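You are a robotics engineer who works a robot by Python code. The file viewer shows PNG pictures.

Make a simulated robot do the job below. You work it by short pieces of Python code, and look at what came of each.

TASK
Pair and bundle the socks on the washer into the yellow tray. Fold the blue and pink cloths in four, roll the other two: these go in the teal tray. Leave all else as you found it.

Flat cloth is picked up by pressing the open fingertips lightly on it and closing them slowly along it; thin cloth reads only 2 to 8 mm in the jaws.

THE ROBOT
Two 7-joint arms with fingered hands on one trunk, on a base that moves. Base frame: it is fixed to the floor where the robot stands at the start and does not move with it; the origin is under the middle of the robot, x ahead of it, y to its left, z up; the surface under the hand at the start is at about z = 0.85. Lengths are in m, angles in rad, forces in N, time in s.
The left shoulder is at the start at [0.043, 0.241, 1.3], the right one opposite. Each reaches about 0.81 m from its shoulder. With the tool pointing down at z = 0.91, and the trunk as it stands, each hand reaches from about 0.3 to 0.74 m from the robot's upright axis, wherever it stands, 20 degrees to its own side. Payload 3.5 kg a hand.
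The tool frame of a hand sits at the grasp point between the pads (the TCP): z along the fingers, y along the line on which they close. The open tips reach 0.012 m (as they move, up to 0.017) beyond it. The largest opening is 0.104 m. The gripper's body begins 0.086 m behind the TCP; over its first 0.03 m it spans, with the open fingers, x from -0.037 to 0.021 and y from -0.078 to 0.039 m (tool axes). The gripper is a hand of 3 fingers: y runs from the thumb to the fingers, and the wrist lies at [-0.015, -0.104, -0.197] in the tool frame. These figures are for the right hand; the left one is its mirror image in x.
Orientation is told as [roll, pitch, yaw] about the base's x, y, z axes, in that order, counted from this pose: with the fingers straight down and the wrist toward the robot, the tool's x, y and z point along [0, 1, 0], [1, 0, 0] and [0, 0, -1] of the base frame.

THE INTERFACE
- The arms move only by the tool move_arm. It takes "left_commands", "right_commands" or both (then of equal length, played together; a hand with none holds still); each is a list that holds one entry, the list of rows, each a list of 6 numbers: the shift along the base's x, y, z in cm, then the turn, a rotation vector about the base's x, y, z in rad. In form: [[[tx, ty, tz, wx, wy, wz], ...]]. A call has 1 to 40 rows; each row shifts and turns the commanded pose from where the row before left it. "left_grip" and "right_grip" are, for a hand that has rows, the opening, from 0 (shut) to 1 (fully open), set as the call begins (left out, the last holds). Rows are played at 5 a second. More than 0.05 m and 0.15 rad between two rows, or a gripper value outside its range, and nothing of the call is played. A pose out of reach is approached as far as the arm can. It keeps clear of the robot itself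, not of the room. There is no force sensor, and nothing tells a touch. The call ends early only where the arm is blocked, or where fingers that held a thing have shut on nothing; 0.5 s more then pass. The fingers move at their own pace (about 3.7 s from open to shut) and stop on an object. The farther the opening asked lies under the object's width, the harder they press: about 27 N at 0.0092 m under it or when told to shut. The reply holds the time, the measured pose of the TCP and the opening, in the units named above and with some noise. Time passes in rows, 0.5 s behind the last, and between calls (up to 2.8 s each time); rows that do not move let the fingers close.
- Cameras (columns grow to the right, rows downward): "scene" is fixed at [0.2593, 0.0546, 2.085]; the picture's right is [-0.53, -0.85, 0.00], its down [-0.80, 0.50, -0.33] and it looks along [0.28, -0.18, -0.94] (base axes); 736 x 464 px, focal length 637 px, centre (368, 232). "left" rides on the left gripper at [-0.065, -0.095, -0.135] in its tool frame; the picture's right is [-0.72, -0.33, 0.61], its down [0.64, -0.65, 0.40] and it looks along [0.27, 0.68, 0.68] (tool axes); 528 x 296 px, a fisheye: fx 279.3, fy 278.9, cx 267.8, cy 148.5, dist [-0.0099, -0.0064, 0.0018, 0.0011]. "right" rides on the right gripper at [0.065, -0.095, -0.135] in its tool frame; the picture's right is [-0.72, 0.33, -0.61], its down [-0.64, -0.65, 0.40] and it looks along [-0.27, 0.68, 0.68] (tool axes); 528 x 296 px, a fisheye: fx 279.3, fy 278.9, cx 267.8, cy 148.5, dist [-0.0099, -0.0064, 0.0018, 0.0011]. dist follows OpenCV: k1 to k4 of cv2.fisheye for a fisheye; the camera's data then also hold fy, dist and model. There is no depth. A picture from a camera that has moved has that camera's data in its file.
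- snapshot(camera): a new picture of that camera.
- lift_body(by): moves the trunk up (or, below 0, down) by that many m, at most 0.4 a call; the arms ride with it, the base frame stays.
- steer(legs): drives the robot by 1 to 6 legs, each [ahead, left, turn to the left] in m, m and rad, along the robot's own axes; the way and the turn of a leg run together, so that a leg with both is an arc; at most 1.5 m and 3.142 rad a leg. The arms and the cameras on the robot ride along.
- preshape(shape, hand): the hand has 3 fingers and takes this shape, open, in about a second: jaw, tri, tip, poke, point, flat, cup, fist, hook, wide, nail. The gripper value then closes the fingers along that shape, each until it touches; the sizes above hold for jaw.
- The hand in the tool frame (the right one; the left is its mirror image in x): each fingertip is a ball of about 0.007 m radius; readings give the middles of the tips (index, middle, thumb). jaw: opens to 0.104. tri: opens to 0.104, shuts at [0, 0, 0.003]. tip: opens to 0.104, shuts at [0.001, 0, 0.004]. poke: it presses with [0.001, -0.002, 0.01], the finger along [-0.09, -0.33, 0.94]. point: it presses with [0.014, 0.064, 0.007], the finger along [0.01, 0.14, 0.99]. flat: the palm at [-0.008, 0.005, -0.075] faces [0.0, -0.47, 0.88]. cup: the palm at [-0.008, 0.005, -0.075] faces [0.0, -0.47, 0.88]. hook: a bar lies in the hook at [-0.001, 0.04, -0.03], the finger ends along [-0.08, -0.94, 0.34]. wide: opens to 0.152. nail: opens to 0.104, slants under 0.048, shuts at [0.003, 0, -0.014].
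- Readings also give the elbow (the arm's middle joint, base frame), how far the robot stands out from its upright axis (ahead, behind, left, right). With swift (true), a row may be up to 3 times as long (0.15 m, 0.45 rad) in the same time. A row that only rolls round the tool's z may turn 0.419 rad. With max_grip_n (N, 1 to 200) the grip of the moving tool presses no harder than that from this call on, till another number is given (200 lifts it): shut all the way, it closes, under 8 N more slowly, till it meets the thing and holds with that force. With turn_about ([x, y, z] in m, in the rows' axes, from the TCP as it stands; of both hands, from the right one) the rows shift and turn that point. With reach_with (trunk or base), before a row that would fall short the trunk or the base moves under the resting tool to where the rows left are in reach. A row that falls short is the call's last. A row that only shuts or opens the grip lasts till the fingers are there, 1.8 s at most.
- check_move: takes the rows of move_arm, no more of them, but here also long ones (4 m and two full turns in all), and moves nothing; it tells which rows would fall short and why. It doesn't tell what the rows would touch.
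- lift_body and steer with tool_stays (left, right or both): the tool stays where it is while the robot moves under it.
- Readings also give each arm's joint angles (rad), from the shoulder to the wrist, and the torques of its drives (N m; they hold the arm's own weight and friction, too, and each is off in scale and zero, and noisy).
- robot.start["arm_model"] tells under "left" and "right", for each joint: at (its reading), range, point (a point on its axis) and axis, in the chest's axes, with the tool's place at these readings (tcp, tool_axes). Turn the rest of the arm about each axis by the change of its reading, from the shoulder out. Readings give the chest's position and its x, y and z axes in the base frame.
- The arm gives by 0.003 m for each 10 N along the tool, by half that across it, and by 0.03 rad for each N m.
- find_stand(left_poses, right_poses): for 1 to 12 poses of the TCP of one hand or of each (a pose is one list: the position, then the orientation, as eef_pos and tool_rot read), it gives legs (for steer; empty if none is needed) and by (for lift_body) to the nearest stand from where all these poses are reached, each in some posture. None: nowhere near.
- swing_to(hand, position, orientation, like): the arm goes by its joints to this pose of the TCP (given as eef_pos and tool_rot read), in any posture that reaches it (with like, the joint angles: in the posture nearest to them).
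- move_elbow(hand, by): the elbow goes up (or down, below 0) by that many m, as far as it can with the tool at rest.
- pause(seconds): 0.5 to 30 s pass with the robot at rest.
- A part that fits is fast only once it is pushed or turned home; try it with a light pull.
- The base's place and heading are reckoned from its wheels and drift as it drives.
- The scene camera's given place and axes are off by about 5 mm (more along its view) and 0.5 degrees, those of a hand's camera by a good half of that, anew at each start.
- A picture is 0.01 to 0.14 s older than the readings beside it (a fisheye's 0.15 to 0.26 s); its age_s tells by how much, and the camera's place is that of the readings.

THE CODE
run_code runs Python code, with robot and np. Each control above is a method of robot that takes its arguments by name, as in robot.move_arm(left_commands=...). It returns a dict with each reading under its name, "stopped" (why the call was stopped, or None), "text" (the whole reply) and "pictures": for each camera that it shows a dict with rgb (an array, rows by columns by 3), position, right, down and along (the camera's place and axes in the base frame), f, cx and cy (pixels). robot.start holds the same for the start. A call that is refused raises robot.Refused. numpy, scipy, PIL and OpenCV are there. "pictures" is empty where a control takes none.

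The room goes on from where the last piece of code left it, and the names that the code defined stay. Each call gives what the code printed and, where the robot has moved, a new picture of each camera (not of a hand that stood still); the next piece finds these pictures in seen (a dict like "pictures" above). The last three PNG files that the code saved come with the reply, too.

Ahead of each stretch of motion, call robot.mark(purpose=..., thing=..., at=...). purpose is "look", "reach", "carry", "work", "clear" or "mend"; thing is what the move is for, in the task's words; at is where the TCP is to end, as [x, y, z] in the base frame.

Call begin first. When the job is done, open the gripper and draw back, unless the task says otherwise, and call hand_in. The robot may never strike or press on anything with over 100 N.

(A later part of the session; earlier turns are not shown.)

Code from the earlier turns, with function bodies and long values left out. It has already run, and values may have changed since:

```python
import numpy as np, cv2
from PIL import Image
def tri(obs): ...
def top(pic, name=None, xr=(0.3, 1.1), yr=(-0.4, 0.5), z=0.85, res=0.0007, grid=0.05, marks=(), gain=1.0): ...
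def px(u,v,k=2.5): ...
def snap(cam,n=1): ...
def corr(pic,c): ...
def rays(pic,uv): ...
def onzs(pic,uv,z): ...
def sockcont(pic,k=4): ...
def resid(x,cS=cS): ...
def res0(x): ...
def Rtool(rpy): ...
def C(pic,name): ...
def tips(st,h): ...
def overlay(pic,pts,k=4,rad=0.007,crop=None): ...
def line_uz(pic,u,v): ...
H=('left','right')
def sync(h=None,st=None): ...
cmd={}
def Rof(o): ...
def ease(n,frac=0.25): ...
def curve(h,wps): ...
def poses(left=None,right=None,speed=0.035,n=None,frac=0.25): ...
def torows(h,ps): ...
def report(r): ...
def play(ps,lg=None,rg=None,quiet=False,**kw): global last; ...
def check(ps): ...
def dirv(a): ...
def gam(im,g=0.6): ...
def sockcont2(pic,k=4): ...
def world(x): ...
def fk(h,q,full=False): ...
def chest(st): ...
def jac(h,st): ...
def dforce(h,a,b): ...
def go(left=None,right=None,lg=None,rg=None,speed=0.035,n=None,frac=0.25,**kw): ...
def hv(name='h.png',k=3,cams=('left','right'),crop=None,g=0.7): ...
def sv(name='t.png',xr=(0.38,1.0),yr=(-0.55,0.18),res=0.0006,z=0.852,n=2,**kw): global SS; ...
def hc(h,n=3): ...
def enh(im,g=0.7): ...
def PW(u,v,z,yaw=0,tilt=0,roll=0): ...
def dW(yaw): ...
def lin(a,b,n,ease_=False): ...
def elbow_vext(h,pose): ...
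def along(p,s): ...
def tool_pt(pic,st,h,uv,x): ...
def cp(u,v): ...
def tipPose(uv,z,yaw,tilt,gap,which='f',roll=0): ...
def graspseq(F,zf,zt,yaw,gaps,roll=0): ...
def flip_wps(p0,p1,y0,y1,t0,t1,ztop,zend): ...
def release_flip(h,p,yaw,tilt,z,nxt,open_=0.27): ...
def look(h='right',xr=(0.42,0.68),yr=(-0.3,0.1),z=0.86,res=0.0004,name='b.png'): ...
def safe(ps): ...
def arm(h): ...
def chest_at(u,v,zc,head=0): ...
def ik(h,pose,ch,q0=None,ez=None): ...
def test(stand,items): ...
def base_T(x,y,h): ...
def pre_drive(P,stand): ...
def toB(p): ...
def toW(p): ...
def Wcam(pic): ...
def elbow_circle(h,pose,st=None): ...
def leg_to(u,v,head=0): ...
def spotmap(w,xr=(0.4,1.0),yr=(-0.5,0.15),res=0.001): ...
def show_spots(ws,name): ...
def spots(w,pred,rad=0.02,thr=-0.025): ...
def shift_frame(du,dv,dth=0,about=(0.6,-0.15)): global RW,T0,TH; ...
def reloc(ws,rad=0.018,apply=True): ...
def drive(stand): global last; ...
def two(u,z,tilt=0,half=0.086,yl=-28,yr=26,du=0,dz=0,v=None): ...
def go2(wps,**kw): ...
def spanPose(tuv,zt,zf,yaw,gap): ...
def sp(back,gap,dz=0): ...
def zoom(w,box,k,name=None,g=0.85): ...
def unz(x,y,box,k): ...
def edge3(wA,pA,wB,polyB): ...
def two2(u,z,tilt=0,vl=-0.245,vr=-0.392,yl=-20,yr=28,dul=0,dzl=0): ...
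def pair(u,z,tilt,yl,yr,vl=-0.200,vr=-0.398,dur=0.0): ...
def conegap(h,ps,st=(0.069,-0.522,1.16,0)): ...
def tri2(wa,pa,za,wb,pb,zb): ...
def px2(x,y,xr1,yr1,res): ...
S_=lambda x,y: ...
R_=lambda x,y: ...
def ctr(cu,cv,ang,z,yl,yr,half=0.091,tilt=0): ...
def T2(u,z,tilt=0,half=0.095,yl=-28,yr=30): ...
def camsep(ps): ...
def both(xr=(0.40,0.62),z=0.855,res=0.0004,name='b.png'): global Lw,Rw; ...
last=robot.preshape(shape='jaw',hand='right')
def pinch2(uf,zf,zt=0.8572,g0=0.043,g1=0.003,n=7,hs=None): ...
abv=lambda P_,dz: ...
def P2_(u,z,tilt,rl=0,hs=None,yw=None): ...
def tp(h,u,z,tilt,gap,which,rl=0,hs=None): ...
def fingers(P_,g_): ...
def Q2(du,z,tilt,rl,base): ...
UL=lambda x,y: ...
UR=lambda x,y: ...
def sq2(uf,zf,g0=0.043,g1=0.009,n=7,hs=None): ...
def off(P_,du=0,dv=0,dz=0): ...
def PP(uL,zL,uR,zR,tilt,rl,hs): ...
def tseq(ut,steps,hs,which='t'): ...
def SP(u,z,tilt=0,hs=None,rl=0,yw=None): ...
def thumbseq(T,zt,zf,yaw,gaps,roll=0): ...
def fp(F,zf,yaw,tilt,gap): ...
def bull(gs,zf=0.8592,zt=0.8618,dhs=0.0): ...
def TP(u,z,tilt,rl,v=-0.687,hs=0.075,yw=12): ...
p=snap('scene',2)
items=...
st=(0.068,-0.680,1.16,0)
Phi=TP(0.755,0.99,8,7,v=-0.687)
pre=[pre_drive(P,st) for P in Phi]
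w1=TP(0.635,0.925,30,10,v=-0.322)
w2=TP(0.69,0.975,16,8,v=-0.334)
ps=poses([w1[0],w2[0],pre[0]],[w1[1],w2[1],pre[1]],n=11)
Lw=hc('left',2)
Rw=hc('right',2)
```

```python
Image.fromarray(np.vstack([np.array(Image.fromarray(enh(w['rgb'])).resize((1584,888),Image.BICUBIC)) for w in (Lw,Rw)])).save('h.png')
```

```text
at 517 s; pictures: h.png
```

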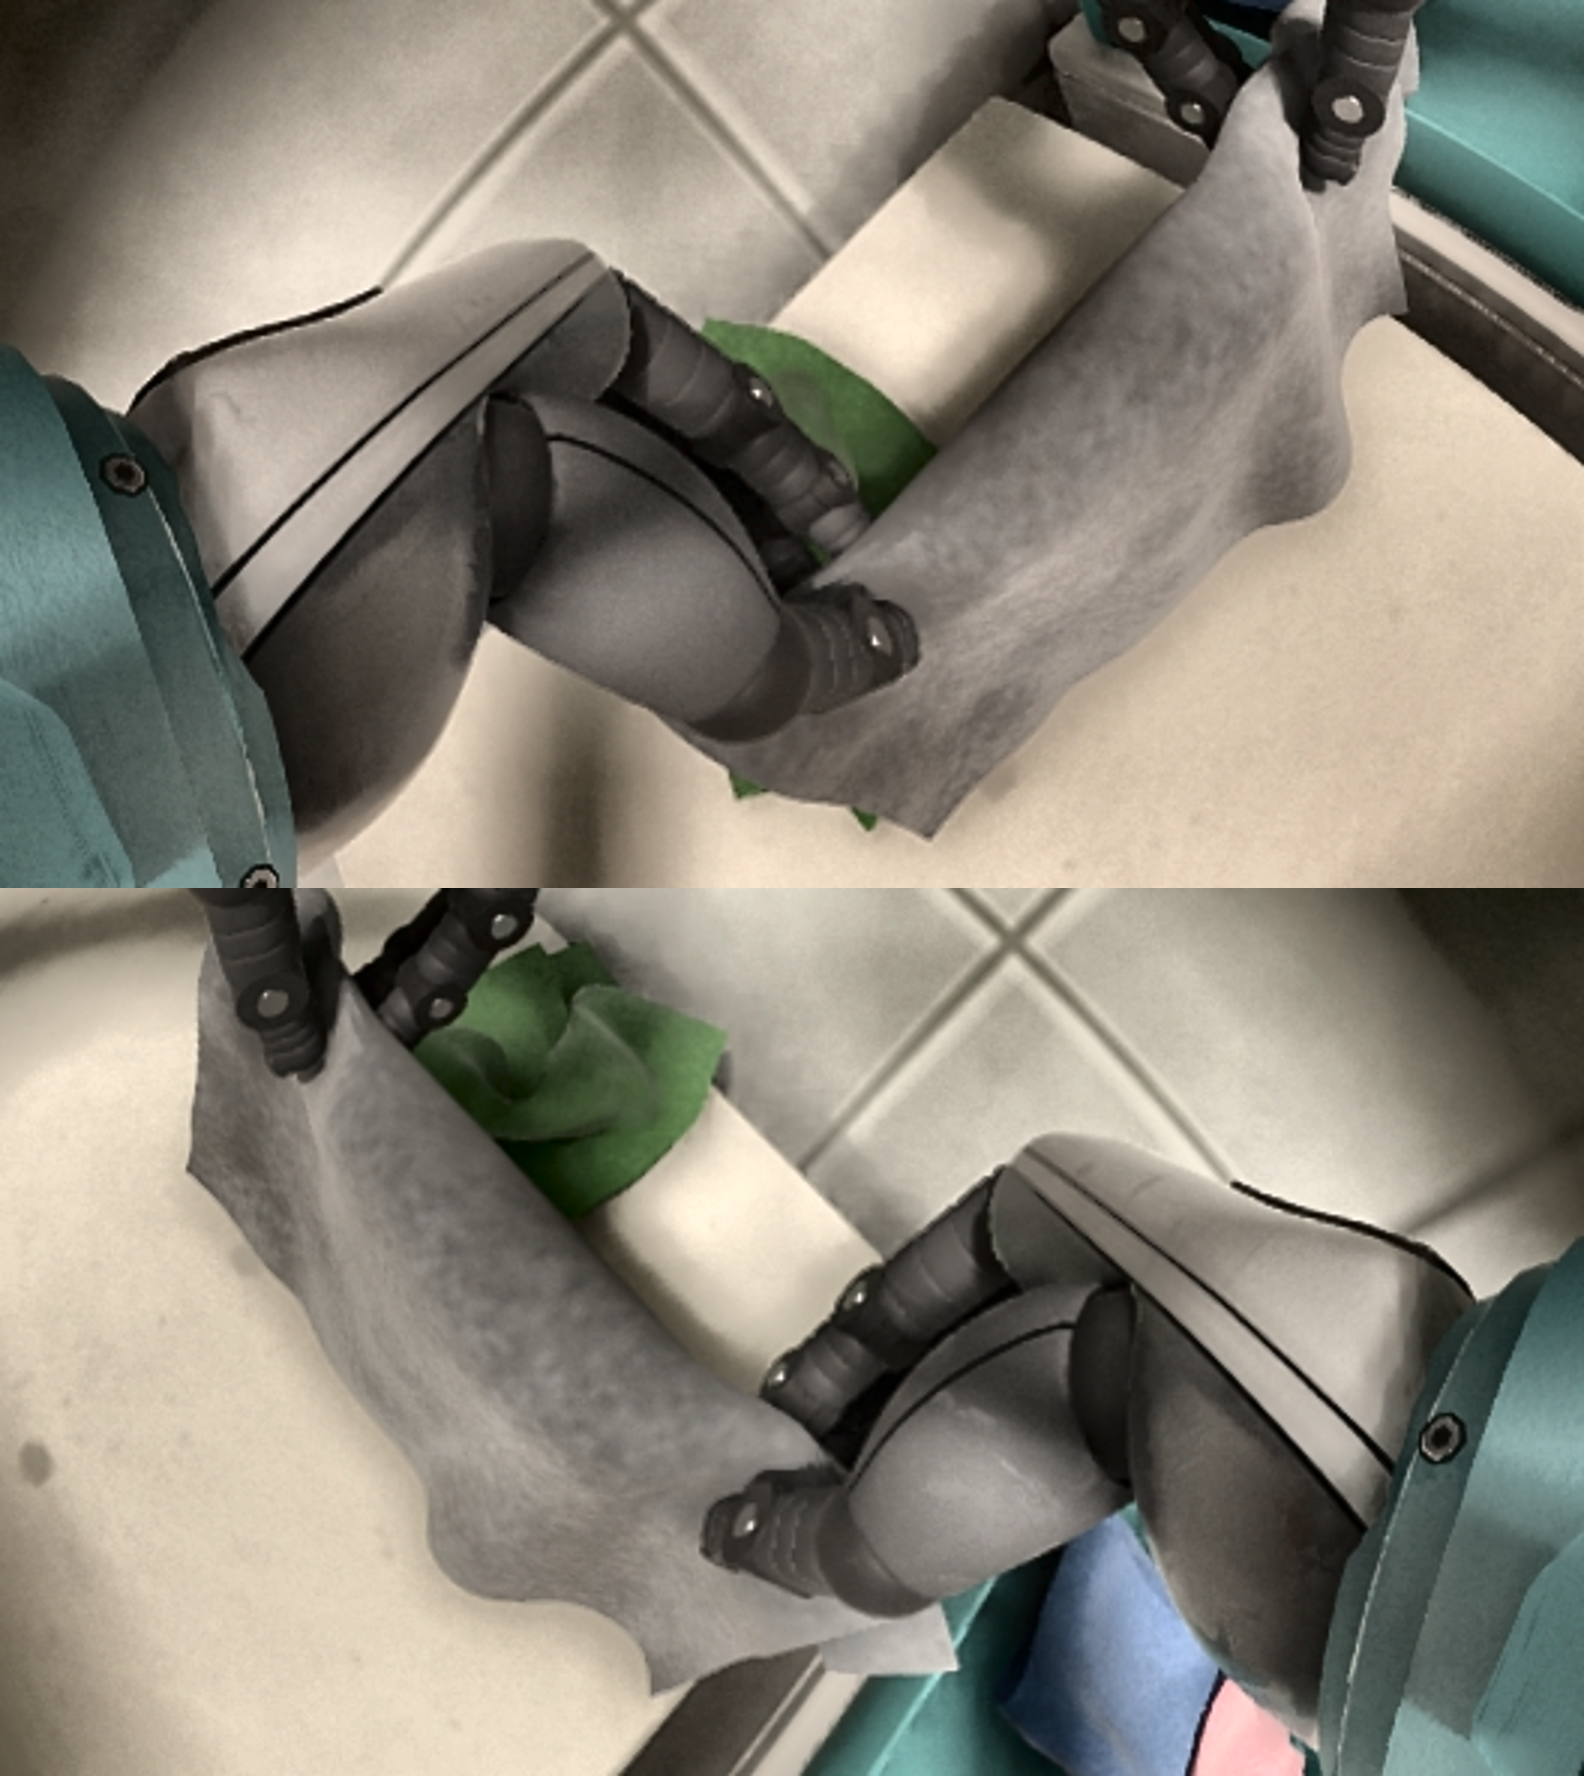

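```python
def px(x,y,k=3,oy=0): return ((x+0.5)/k-0.5,(y-oy+0.5)/k-0.5)
print('left corner',tri([(Lw,*px(932,838)),(Rw,*px(188,1168,3,888))]))
print('right corner',tri([(Lw,*px(1406,312)),(Rw,*px(652,1695,3,888))]))
polyR=[px(x,y,3,888) for x,y in [(188,1168),(300,1300),(345,1390),(425,1485),(430,1545),(470,1592),(560,1600),(630,1635),(652,1695)]]
for q in [(1000,760),(1070,688),(1160,632),(1245,535),(1320,510),(1352,455),(1345,360)]:
    print(q,edge3(Lw,px(*q),Rw,polyR))
```

```text
left corner (array([ 0.7177, -0.2229,  0.8913]), [0.0006, 0.0006])
right corner (array([ 0.7214, -0.4578,  0.8795]), [0.0001, 0.0001])
(1000, 760) (array([ 0.7235, -0.2532,  0.8816]), np.float64(0.03))
(1070, 688) (array([ 0.7277, -0.284 ,  0.8687]), np.float64(0.01))
(1160, 632) (array([ 0.7653, -0.3352,  0.6204]), np.float64(0.08))
(1245, 535) (array([ 0.7704, -0.4207,  0.6008]), np.float64(0.01))
(1320, 510) (array([ 0.7101, -0.3935,  0.8358]), np.float64(1.26))
(1352, 455) (array([ 0.705 , -0.3959,  0.8934]), np.float64(0.06))
(1345, 360) (array([ 0.7436, -0.4591,  0.8157]), np.float64(0.03))
at 517 s; pictures: none, as the robot has not moved
```

```python
st=(0.068,-0.680,1.16,0)
Phi=TP(0.78,1.03,4,7,v=-0.687)
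pre=[pre_drive(P,st) for P in Phi]
test(st,[(nm,h,P) for nm,a in (('hi',(0.78,1.03,4,7)),('A',(0.798,0.968,0,7)),('A2',(0.765,0.935,6,7)),('B',(0.725,0.902,15,8)),('C',(0.735,0.882,14,7))) for h,P in zip(H,TP(*a))])
robot.mark(purpose='carry',thing='grey cloth (rolled)',at=[float(x) for x in (Phi[0][0]+Phi[1][0])/2])
go([pre[0]],[pre[1]],n=4)
print(toW(last['right_elbow']),toW(last['left_elbow']),last['chest position'])
drive(st)
```

```text
hi       l err 0.000 q4 0.59 q6 -1.27 q2 0.03 q7 0.31 elbow [ 0.45 -0.45  1.17]
  hi       r err 0.000 q4 0.63 q6 -1.27 q2 0.09 q7 0.32 elbow [ 0.45 -0.92  1.17]
  A        l err 0.000 q4 0.61 q6 -1.08 q2 0.06 q7 0.32 elbow [ 0.45 -0.45  1.13]
  A        r err 0.000 q4 0.65 q6 -1.07 q2 0.11 q7 0.33 elbow [ 0.45 -0.93  1.13]
  A2       l err 0.000 q4 0.77 q6 -1.13 q2 0.14 q7 0.44 elbow [ 0.44 -0.43  1.12]
  A2       r err 0.000 q4 0.80 q6 -1.13 q2 0.18 q7 0.44 elbow [ 0.44 -0.95  1.12]
  B        l err 0.000 q4 0.83 q6 -1.23 q2 0.16 q7 0.49 elbow [ 0.44 -0.42  1.11]
  B        r err 0.000 q4 0.86 q6 -1.23 q2 0.20 q7 0.48 elbow [ 0.44 -0.95  1.11]
  C        l err 0.000 q4 0.73 q6 -1.19 q2 0.11 q7 0.43 elbow [ 0.44 -0.43  1.1 ]
  C        r err 0.000 q4 0.76 q6 -1.19 q2 0.15 q7 0.43 elbow [ 0.44 -0.94  1.1 ]
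t 518.3 stopped None
  l [ 0.8126 -0.0801  1.0295] W [ 0.7764 -0.2708] err mm [-0.2 -0.2 -0.5] rot [0.001 0.    0.   ] gap 0.0099 tipz [1.0252 1.0234 1.0282] tq [18.16, 1.17, 3.58, -2.32, -0.53, 0.43, 0.0]
  r [ 0.8468 -0.2257  1.0302] W [ 0.7767 -0.4203] err mm [-0.2  0.2  0.2] rot [ 0.002  0.005 -0.004] gap 0.0043 tipz [1.0251 1.0242 1.0284] tq [16.99, 1.81, 3.58, -2.18, -0.35, 0.37, -0.01]
  rows 4 wall 7 s
[ 0.4442 -0.5968  1.211 ] [ 0.4433 -0.0935  1.215 ] [0.196, -0.2966, 1.1609]
t 520.9 stopped None
  l [ 0.8949 -0.4192  1.0296] W [ 0.7797 -0.6197] err mm [0. 0. 0.] rot [0. 0. 0.] gap 0.0099 tipz [1.0253 1.0235 1.0283] tq [17.47, 1.12, 3.79, -2.51, -0.44, 0.35, -0.01]
  r [ 0.9289 -0.565   1.03  ] W [ 0.7797 -0.7694] err mm [0. 0. 0.] rot [0. 0. 0.] gap 0.0043 tipz [1.025  1.024  1.0282] tq [16.73, 1.55, 3.73, -2.53, -0.31, 0.26, -0.06]
base [ 0.0688 -0.6904 -0.    ] 0.0722592444742038 elbows [ 0.4475 -0.4416  1.215 ] [ 0.4472 -0.9456  1.211 ] [[-0.0066, 0.0102, 0.0044], [0.0108, 0.0102, 0.0041], [-0.0018, -0.0128, 0.0024]] [[0.0062, 0.008, 0.0053], [-0.0107, 0.0081, 0.0041], [0.0016, -0.0144, 0.0031]]
at 521 s; pictures: scene, right, left
```

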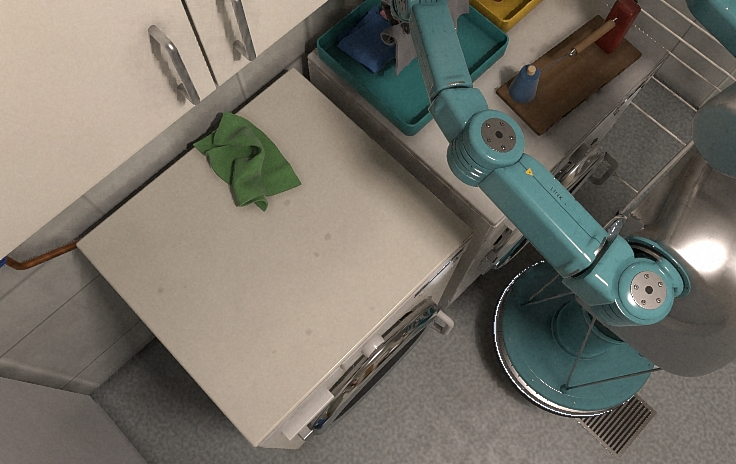

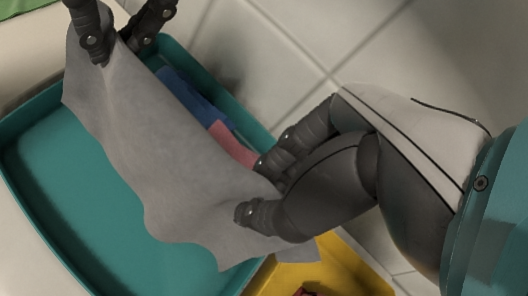

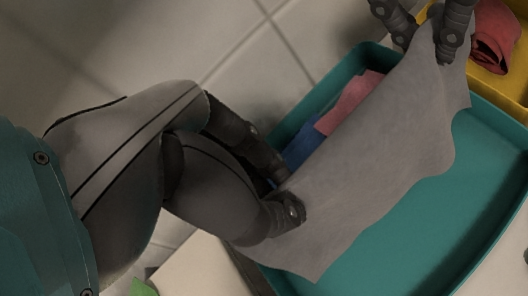

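```python
Lw=hc('left',3);Rw=hc('right',3)
SS=Wcam(C(snap('scene',2),'scene'))
ims=[]
for w in (SS,Lw,Rw):
    e_=dict(w); e_['rgb']=enh(w['rgb']); ims.append(top(e_,None,xr=(0.62,0.98),yr=(-0.89,-0.49),z=0.897,res=0.00065,grid=0.05))
Image.fromarray(np.hstack(ims)).save('b.png')
print('left corner',tri([(Lw,*px(319,283,1)),(Rw,*px(62,101,1))]))
print('right corner',tri([(Lw,*px(471,107,1)),(Rw,*px(219,272,1))]))
Image.fromarray(zoom(SS,(300,0,520,140),6)).save('z.png')
```

```text
left corner (array([ 0.7452, -0.58  ,  0.9344]), [0.0023, 0.0023])
right corner (array([ 0.7541, -0.8084,  0.9187]), [0.0006, 0.0006])
at 521 s; pictures: b.png, z.png
```

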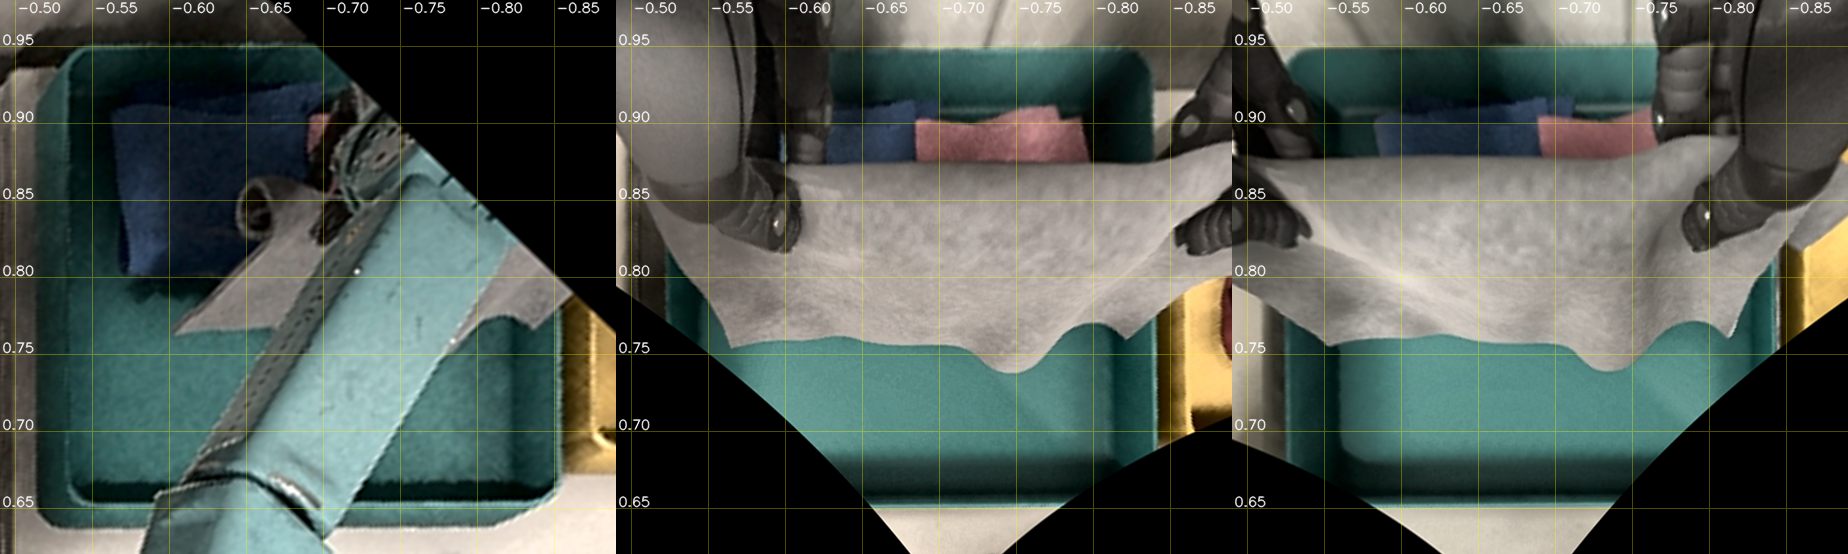

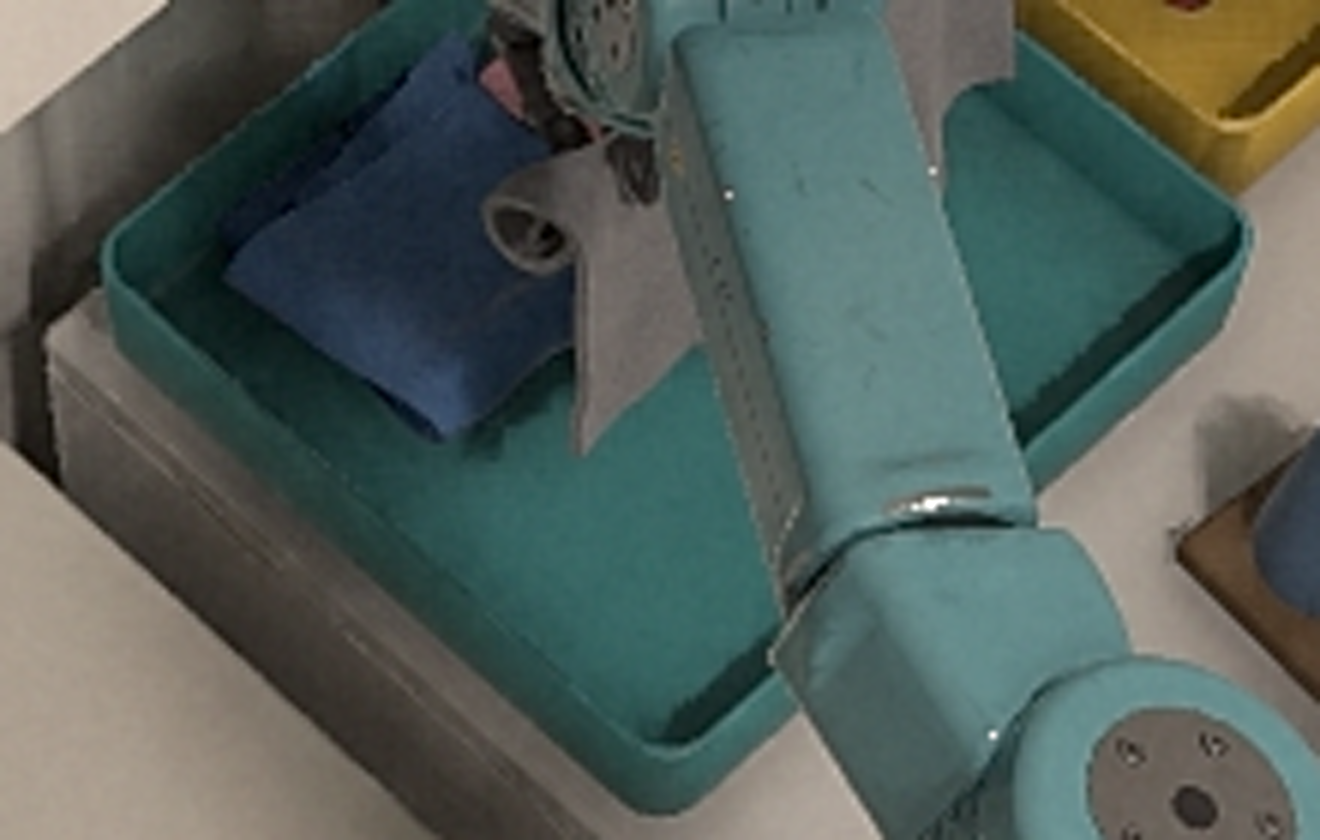

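```python
shift_frame(0,0.011)
vc=-0.684
print([toW(cmd[h][0]) for h in H])
wp=[TP(0.792,0.985,1,7,v=-0.687),TP(0.790,0.958,2,7,v=vc),TP(0.758,0.932,8,7,v=vc),TP(0.722,0.906,17,8,v=vc)]
robot.mark(purpose='carry',thing='grey cloth (rolled)',at=[float(x) for x in (wp[-1][0][0]+wp[-1][1][0])/2])
ps=poses([w[0] for w in wp],[w[1] for w in wp],n=14); print(camsep(ps)); safe(ps); play(ps)
print(toW(last['right_elbow']),toW(last['left_elbow']),last['chest position'])
both(xr=(0.64,0.86),z=0.86,name='b.png')
SS=Wcam(C(snap('scene',2),'scene'))
Image.fromarray(zoom(SS,(300,0,520,140),6)).save('z.png')
```

```text
[array([ 0.7797, -0.6307,  1.0296]), array([ 0.7797, -0.7804,  1.03  ])]
0.08125833493387451
t 524.7 stopped None
  l [ 0.8339 -0.412   0.9058] W [ 0.7219 -0.6099] err mm [ 0.1 -0.9 -0.2] rot [-0.001  0.     0.   ] gap 0.0097 tipz [0.8995 0.8975 0.9077] tq [16.76, 0.65, 4.47, -2.71, -0.4, 0.0, -0.1]
  r [ 0.8683 -0.5574  0.9057] W [ 0.7224 -0.7593] err mm [ 0.5 -0.2 -0.3] rot [-0.002  0.001  0.   ] gap 0.0042 tipz [0.9001 0.8982 0.9075] tq [16.52, 0.96, 4.09, -2.55, -0.28, -0.13, -0.13]
  rows 14 wall 21 s
[ 0.452  -0.9536  1.159 ] [ 0.4499 -0.4203  1.168 ] [0.2781, -0.6356, 1.1614]
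at 525 s; pictures: scene, right, left, b.png, z.png
```

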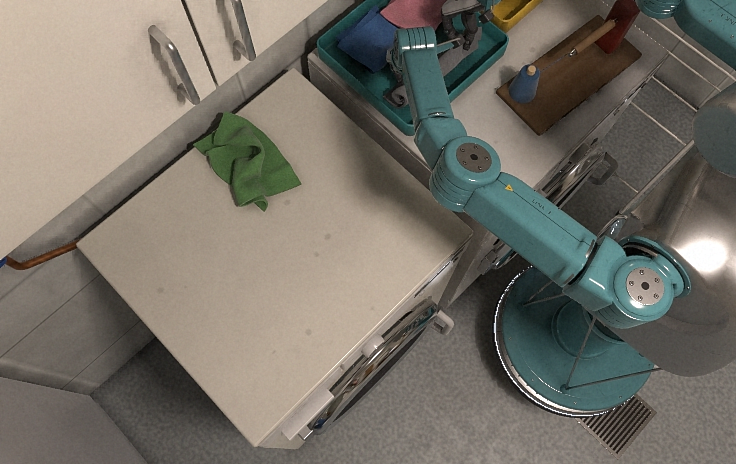

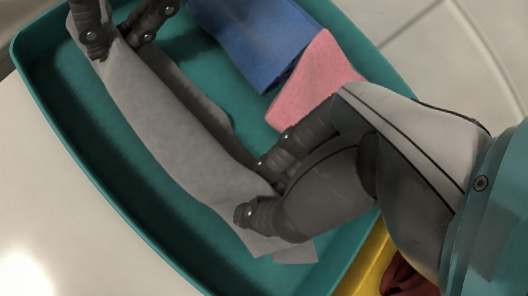

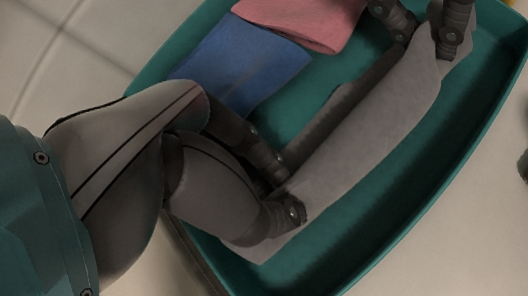

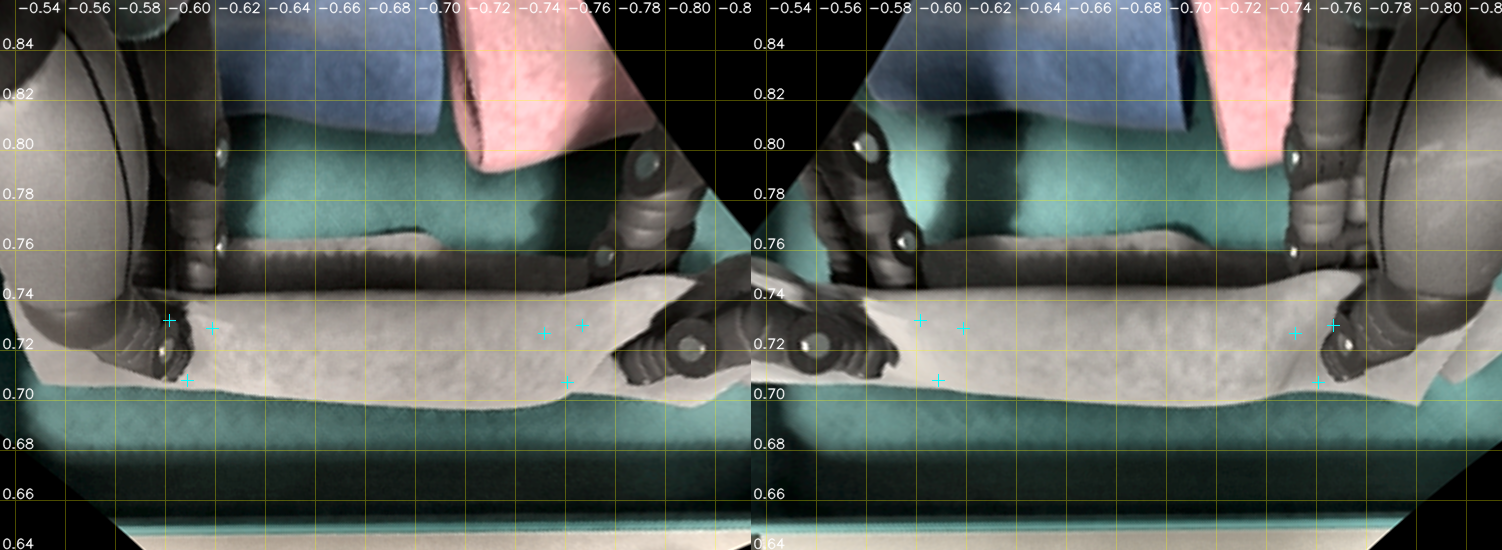

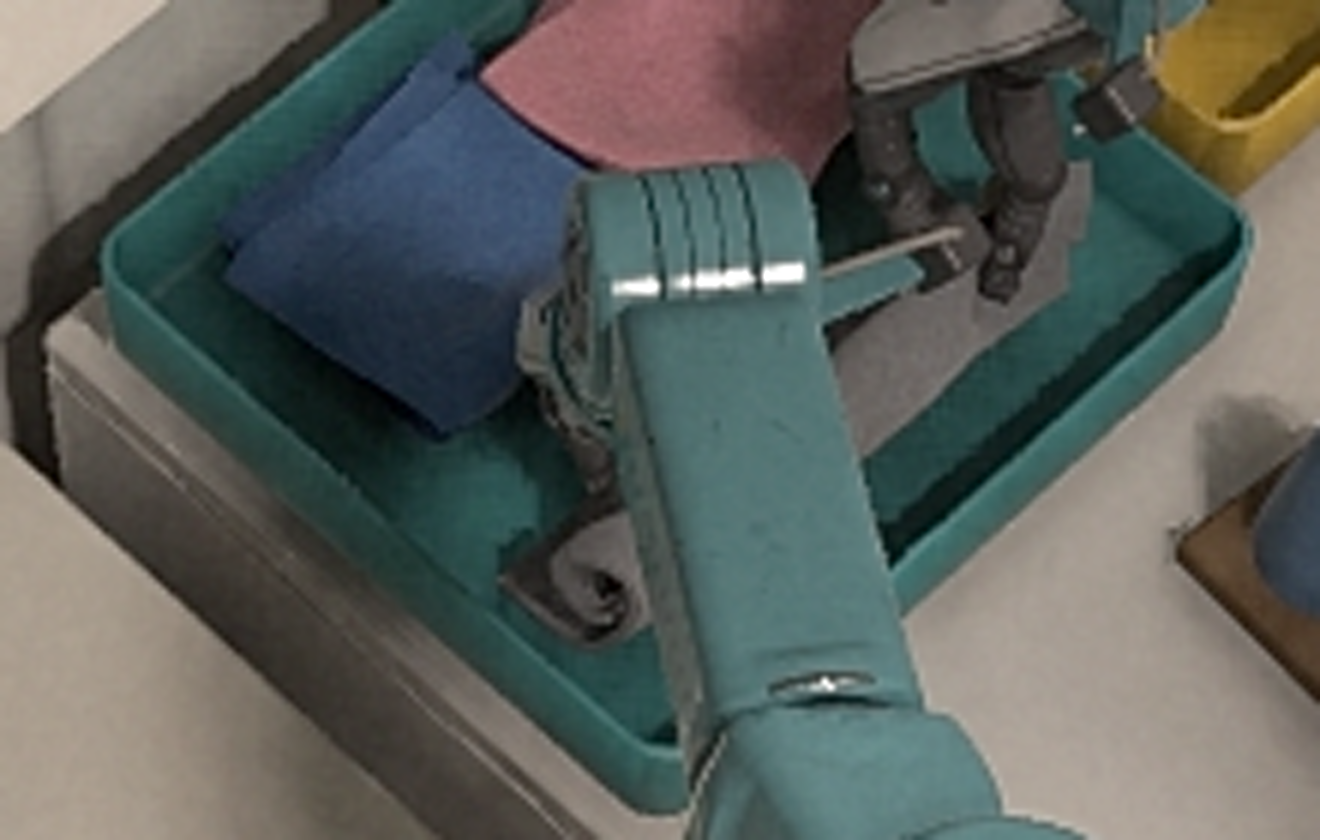

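```python
b=toW(np.r_[last['robot x, y, heading'][:2],0]); print(b)
for zc in (1.16,1.12,1.08):
    print(zc)
    test((b[0],b[1],zc,0),[(str(a[:3]),h,P) for a in ((0.742,0.891,17,8),(0.752,0.88,13,7),(0.752,0.88,18,7),(0.752,0.88,24,7),(0.775,0.878,8,6),(0.775,0.878,16,6)) for h,P in zip(H[:1],TP(*a,v=vc))])
for a in ((0.742,0.891,17,8),(0.752,0.88,13,7),(0.752,0.88,16,7),(0.775,0.878,8,6)):
    P=TP(*a,v=vc); print(a,check({'left':[P[0]],'right':[P[1]]})[:300])
```

```text
[ 0.0688 -0.7018 -0.    ]
1.16
  (0.742, 0.891, 17) l err 0.000 q4 0.56 q6 -1.27 q2 0.06 q7 0.27 elbow [ 0.44 -0.47  1.1 ]
  (0.752, 0.88, 13) l err 0.000 q4 0.62 q6 -1.18 q2 0.09 q7 0.30 elbow [ 0.44 -0.46  1.09]
  (0.752, 0.88, 18) l err 0.043 q4 0.20 q6 -1.21 q2 -0.12 q7 0.06 elbow [ 0.44 -0.51  1.13]
  (0.752, 0.88, 24) l err 0.224 q4 0.20 q6 -1.27 q2 -0.11 q7 0.09 elbow [ 0.44 -0.51  1.13]
  (0.775, 0.878, 8) l err 0.000 q4 0.52 q6 -1.10 q2 0.03 q7 0.22 elbow [ 0.44 -0.47  1.09]
  (0.775, 0.878, 16) l err 0.169 q4 0.20 q6 -1.15 q2 -0.12 q7 0.05 elbow [ 0.44 -0.51  1.12]
1.12
  (0.742, 0.891, 17) l err 0.000 q4 0.75 q6 -1.32 q2 0.16 q7 0.40 elbow [ 0.46 -0.44  1.08]
  (0.752, 0.88, 13) l err 0.000 q4 0.81 q6 -1.23 q2 0.19 q7 0.43 elbow [ 0.46 -0.43  1.08]
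  (0.752, 0.88, 18) l err 0.000 q4 0.54 q6 -1.35 q2 0.04 q7 0.25 elbow [ 0.46 -0.47  1.08]
  (0.752, 0.88, 24) l err 0.116 q4 0.20 q6 -1.35 q2 -0.11 q7 0.11 elbow [ 0.45 -0.52  1.11]
  (0.775, 0.878, 8) l err 0.000 q4 0.75 q6 -1.15 q2 0.16 q7 0.39 elbow [ 0.46 -0.44  1.07]
  (0.775, 0.878, 16) l err 0.056 q4 0.20 q6 -1.24 q2 -0.12 q7 0.06 elbow [ 0.45 -0.51  1.1 ]
1.08
  (0.742, 0.891, 17) l err 0.000 q4 0.87 q6 -1.38 q2 0.22 q7 0.47 elbow [ 0.47 -0.42  1.06]
  (0.752, 0.88, 13) l err 0.000 q4 0.92 q6 -1.30 q2 0.25 q7 0.50 elbow [ 0.47 -0.41  1.06]
  (0.752, 0.88, 18) l err 0.000 q4 0.71 q6 -1.40 q2 0.13 q7 0.37 elbow [ 0.47 -0.45  1.06]
  (0.752, 0.88, 24) l err 0.031 q4 0.20 q6 -1.43 q2 -0.10 q7 0.12 elbow [ 0.47 -0.52  1.09]
  (0.775, 0.878, 8) l err 0.000 q4 0.88 q6 -1.22 q2 0.23 q7 0.46 elbow [ 0.47 -0.42  1.05]
  (0.775, 0.878, 16) l err 0.000 q4 0.43 q6 -1.41 q2 -0.06 q7 0.15 elbow [ 0.47 -0.5   1.06]
(0.742, 0.891, 17, 8) every row is in reach
left fingertips at the last pose, as now bent (base frame): [[0.862, -0.413, 0.886], [0.861, -0.396, 0.883], [0.839, -0.409, 0.893]]
right fingertips at the last pose, as now bent (base frame): [[0.89, -0.544, 0.886], [0.897, -0.558, 0.884], [0.873, -0.558, 0.893]]
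(0.752, 0.88, 13, 7) every row is in reach
left fingertips at the last pose, as now bent (base frame): [[0.872, -0.411, 0.875], [0.871, -0.394, 0.873], [0.849, -0.407, 0.881]]
right fingertips at the last pose, as now bent (base frame): [[0.9, -0.542, 0.876], [0.907, -0.556, 0.873], [0.883, -0.555, 0.881]]
(0.752, 0.88, 16, 7) every row is in reach
left fingertips at the last pose, as now bent (base frame): [[0.872, -0.411, 0.875], [0.871, -0.394, 0.873], [0.849, -0.407, 0.882]]
right fingertips at the last pose, as now bent (base frame): [[0.9, -0.542, 0.875], [0.907, -0.556, 0.873], [0.883, -0.555, 0.882]]
(0.775, 0.878, 8, 6) every row is in reach
left fingertips at the last pose, as now bent (base frame): [[0.895, -0.405, 0.874], [0.894, -0.388, 0.872], [0.871, -0.402, 0.878]]
right fingertips at the last pose, as now bent (base frame): [[0.923, -0.536, 0.874], [0.93, -0.55, 0.872], [0.905, -0.55, 0.878]]
at 525 s; pictures: scene
```

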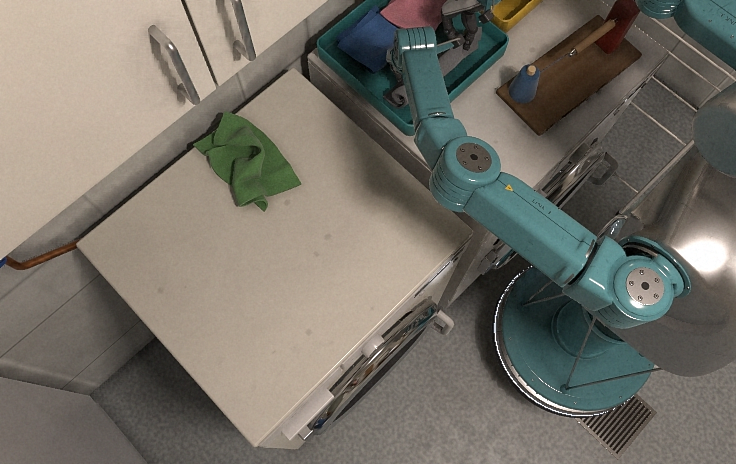

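```python
wp=[TP(0.739,0.897,17,8,v=vc),TP(0.752,0.882,15,7,v=vc)]
robot.mark(purpose='carry',thing='grey cloth (rolled)',at=[float(x) for x in (wp[-1][0][0]+wp[-1][1][0])/2])
ps=poses([w[0] for w in wp],[w[1] for w in wp],n=6); print(camsep(ps)); safe(ps); play(ps)
print(toW(last['right_elbow']),toW(last['left_elbow']),last['chest position'])
both(xr=(0.66,0.86),z=0.865,name='b.png')
SS=Wcam(C(snap('scene',3),'scene'))
Image.fromarray(zoom(SS,(350,0,520,130),7,g=0.7)).save('z.png')
```

```text
0.07885814928654811
t 526.5 stopped None
  l [ 0.8633 -0.4053  0.8822] W [ 0.7521 -0.61  ] err mm [ 0.3 -1.   0.2] rot [0.    0.003 0.005] gap 0.0097 tipz [0.8761 0.8743 0.8836] tq [16.99, 0.67, 2.54, -2.16, -0.53, 0.15, -0.05]
  r [ 0.8972 -0.5506  0.8824] W [ 0.7521 -0.7592] err mm [ 0.2 -0.2  0.4] rot [-0.002 -0.001 -0.002] gap 0.0042 tipz [0.8769 0.8753 0.8836] tq [15.13, 1.04, 2.0, -2.43, -0.41, -0.05, -0.16]
  rows 6 wall 11 s
[ 0.4479 -0.8962  1.13  ] [ 0.4516 -0.4658  1.139 ] [0.2777, -0.6356, 1.1615]
at 527 s; pictures: scene, right, left, b.png, z.png
```

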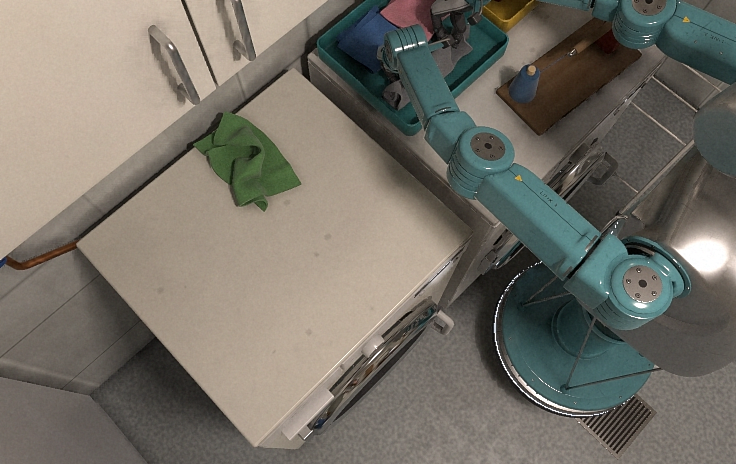

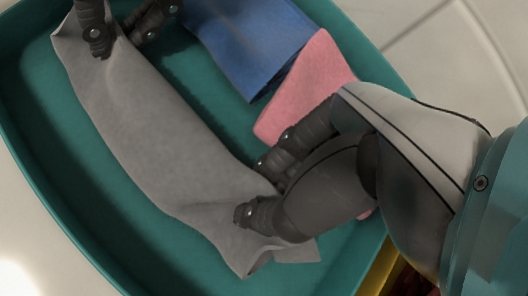

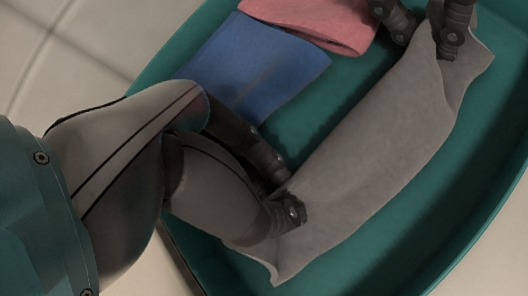

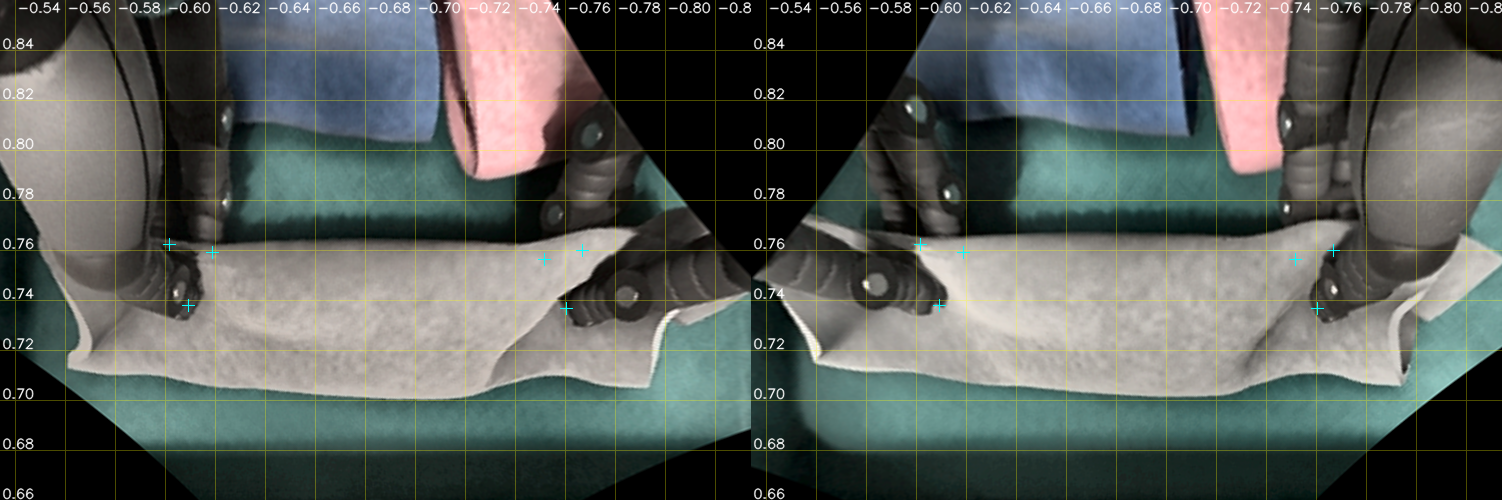

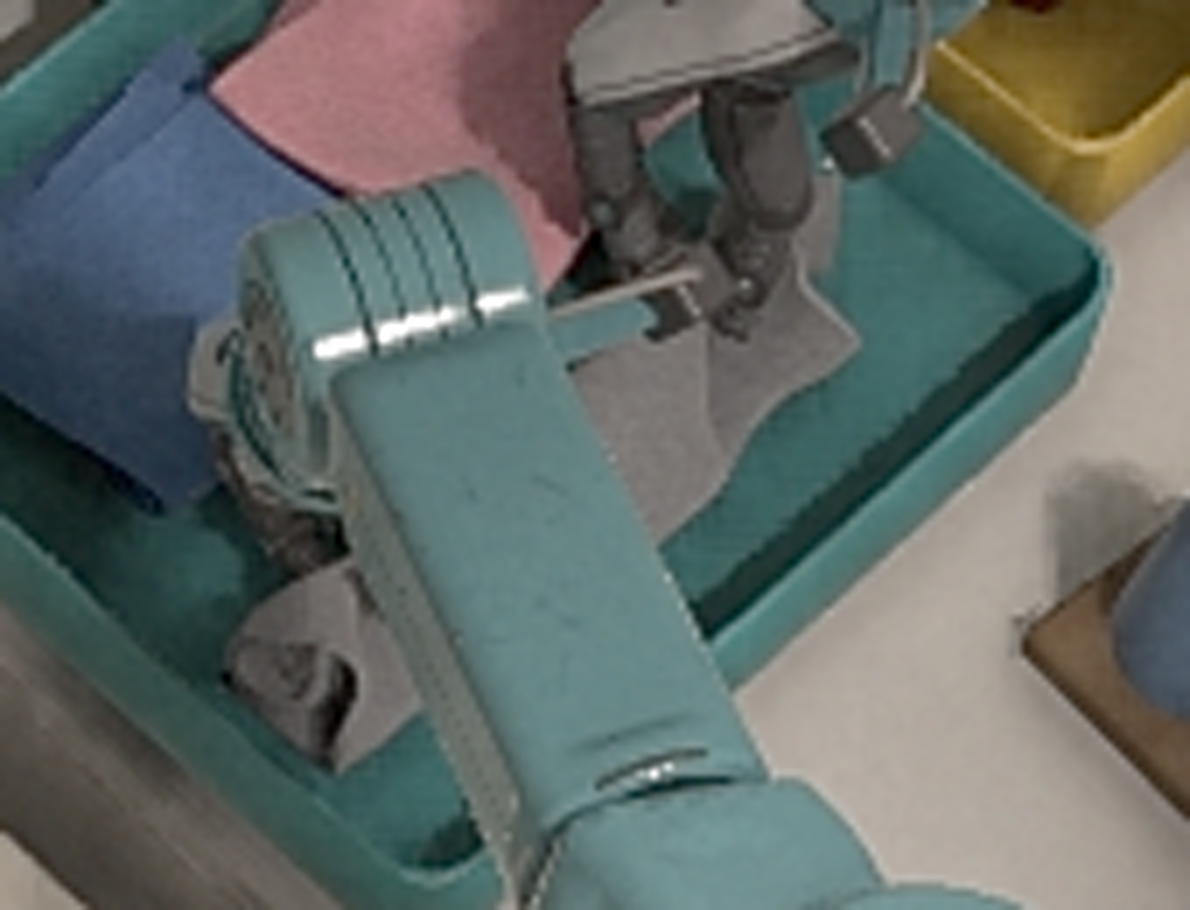

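```python
wp=[TP(0.762,0.8845,12,7,v=vc,hs=0.076),TP(0.771,0.883,9,6,v=vc,hs=0.076)]
robot.mark(purpose='work',thing='grey cloth (rolled)',at=[float(x) for x in (wp[-1][0][0]+wp[-1][1][0])/2])
ps=poses([w[0] for w in wp],[w[1] for w in wp],n=5); print(camsep(ps)); safe(ps); play(ps)
print(toW(last['right_elbow']),toW(last['left_elbow']),last['chest position'],toW(tips(last,'left')),toW(tips(last,'right')))
both(xr=(0.66,0.86),z=0.865,name='b.png')
SS=Wcam(C(snap('scene',3),'scene'))
Image.fromarray(zoom(SS,(350,0,520,130),7,g=0.7)).save('z.png')
```

```text
0.08057787543945974
t 528.0 stopped None
  l [ 0.8811 -0.4009  0.8826] W [ 0.7704 -0.6098] err mm [-0.2 -1.8 -0.4] rot [ 0.002 -0.    -0.001] gap 0.0097 tipz [0.8774 0.8759 0.8834] tq [17.86, 1.53, 2.93, -2.78, -0.68, 0.17, -0.09]
  r [ 0.9151 -0.5471  0.8834] W [ 0.7703 -0.7599] err mm [-0.7 -0.   0.4] rot [ 0.002  0.003 -0.001] gap 0.0043 tipz [0.8783 0.8762 0.8822] tq [16.25, 2.33, 2.26, -2.27, -0.55, 0.07, -0.13]
  rows 5 wall 9 s
[ 0.4502 -0.9131  1.131 ] [ 0.4522 -0.4547  1.139 ] [0.2778, -0.6357, 1.1614] [[ 0.7782 -0.6186  0.8774]
 [ 0.7816 -0.6016  0.8759]
 [ 0.7569 -0.6092  0.8834]] [[ 0.7754 -0.7522  0.8783]
 [ 0.7795 -0.7684  0.8762]
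 [ 0.756  -0.7614  0.8822]]
at 528 s; pictures: scene, right, left, b.png, z.png
```

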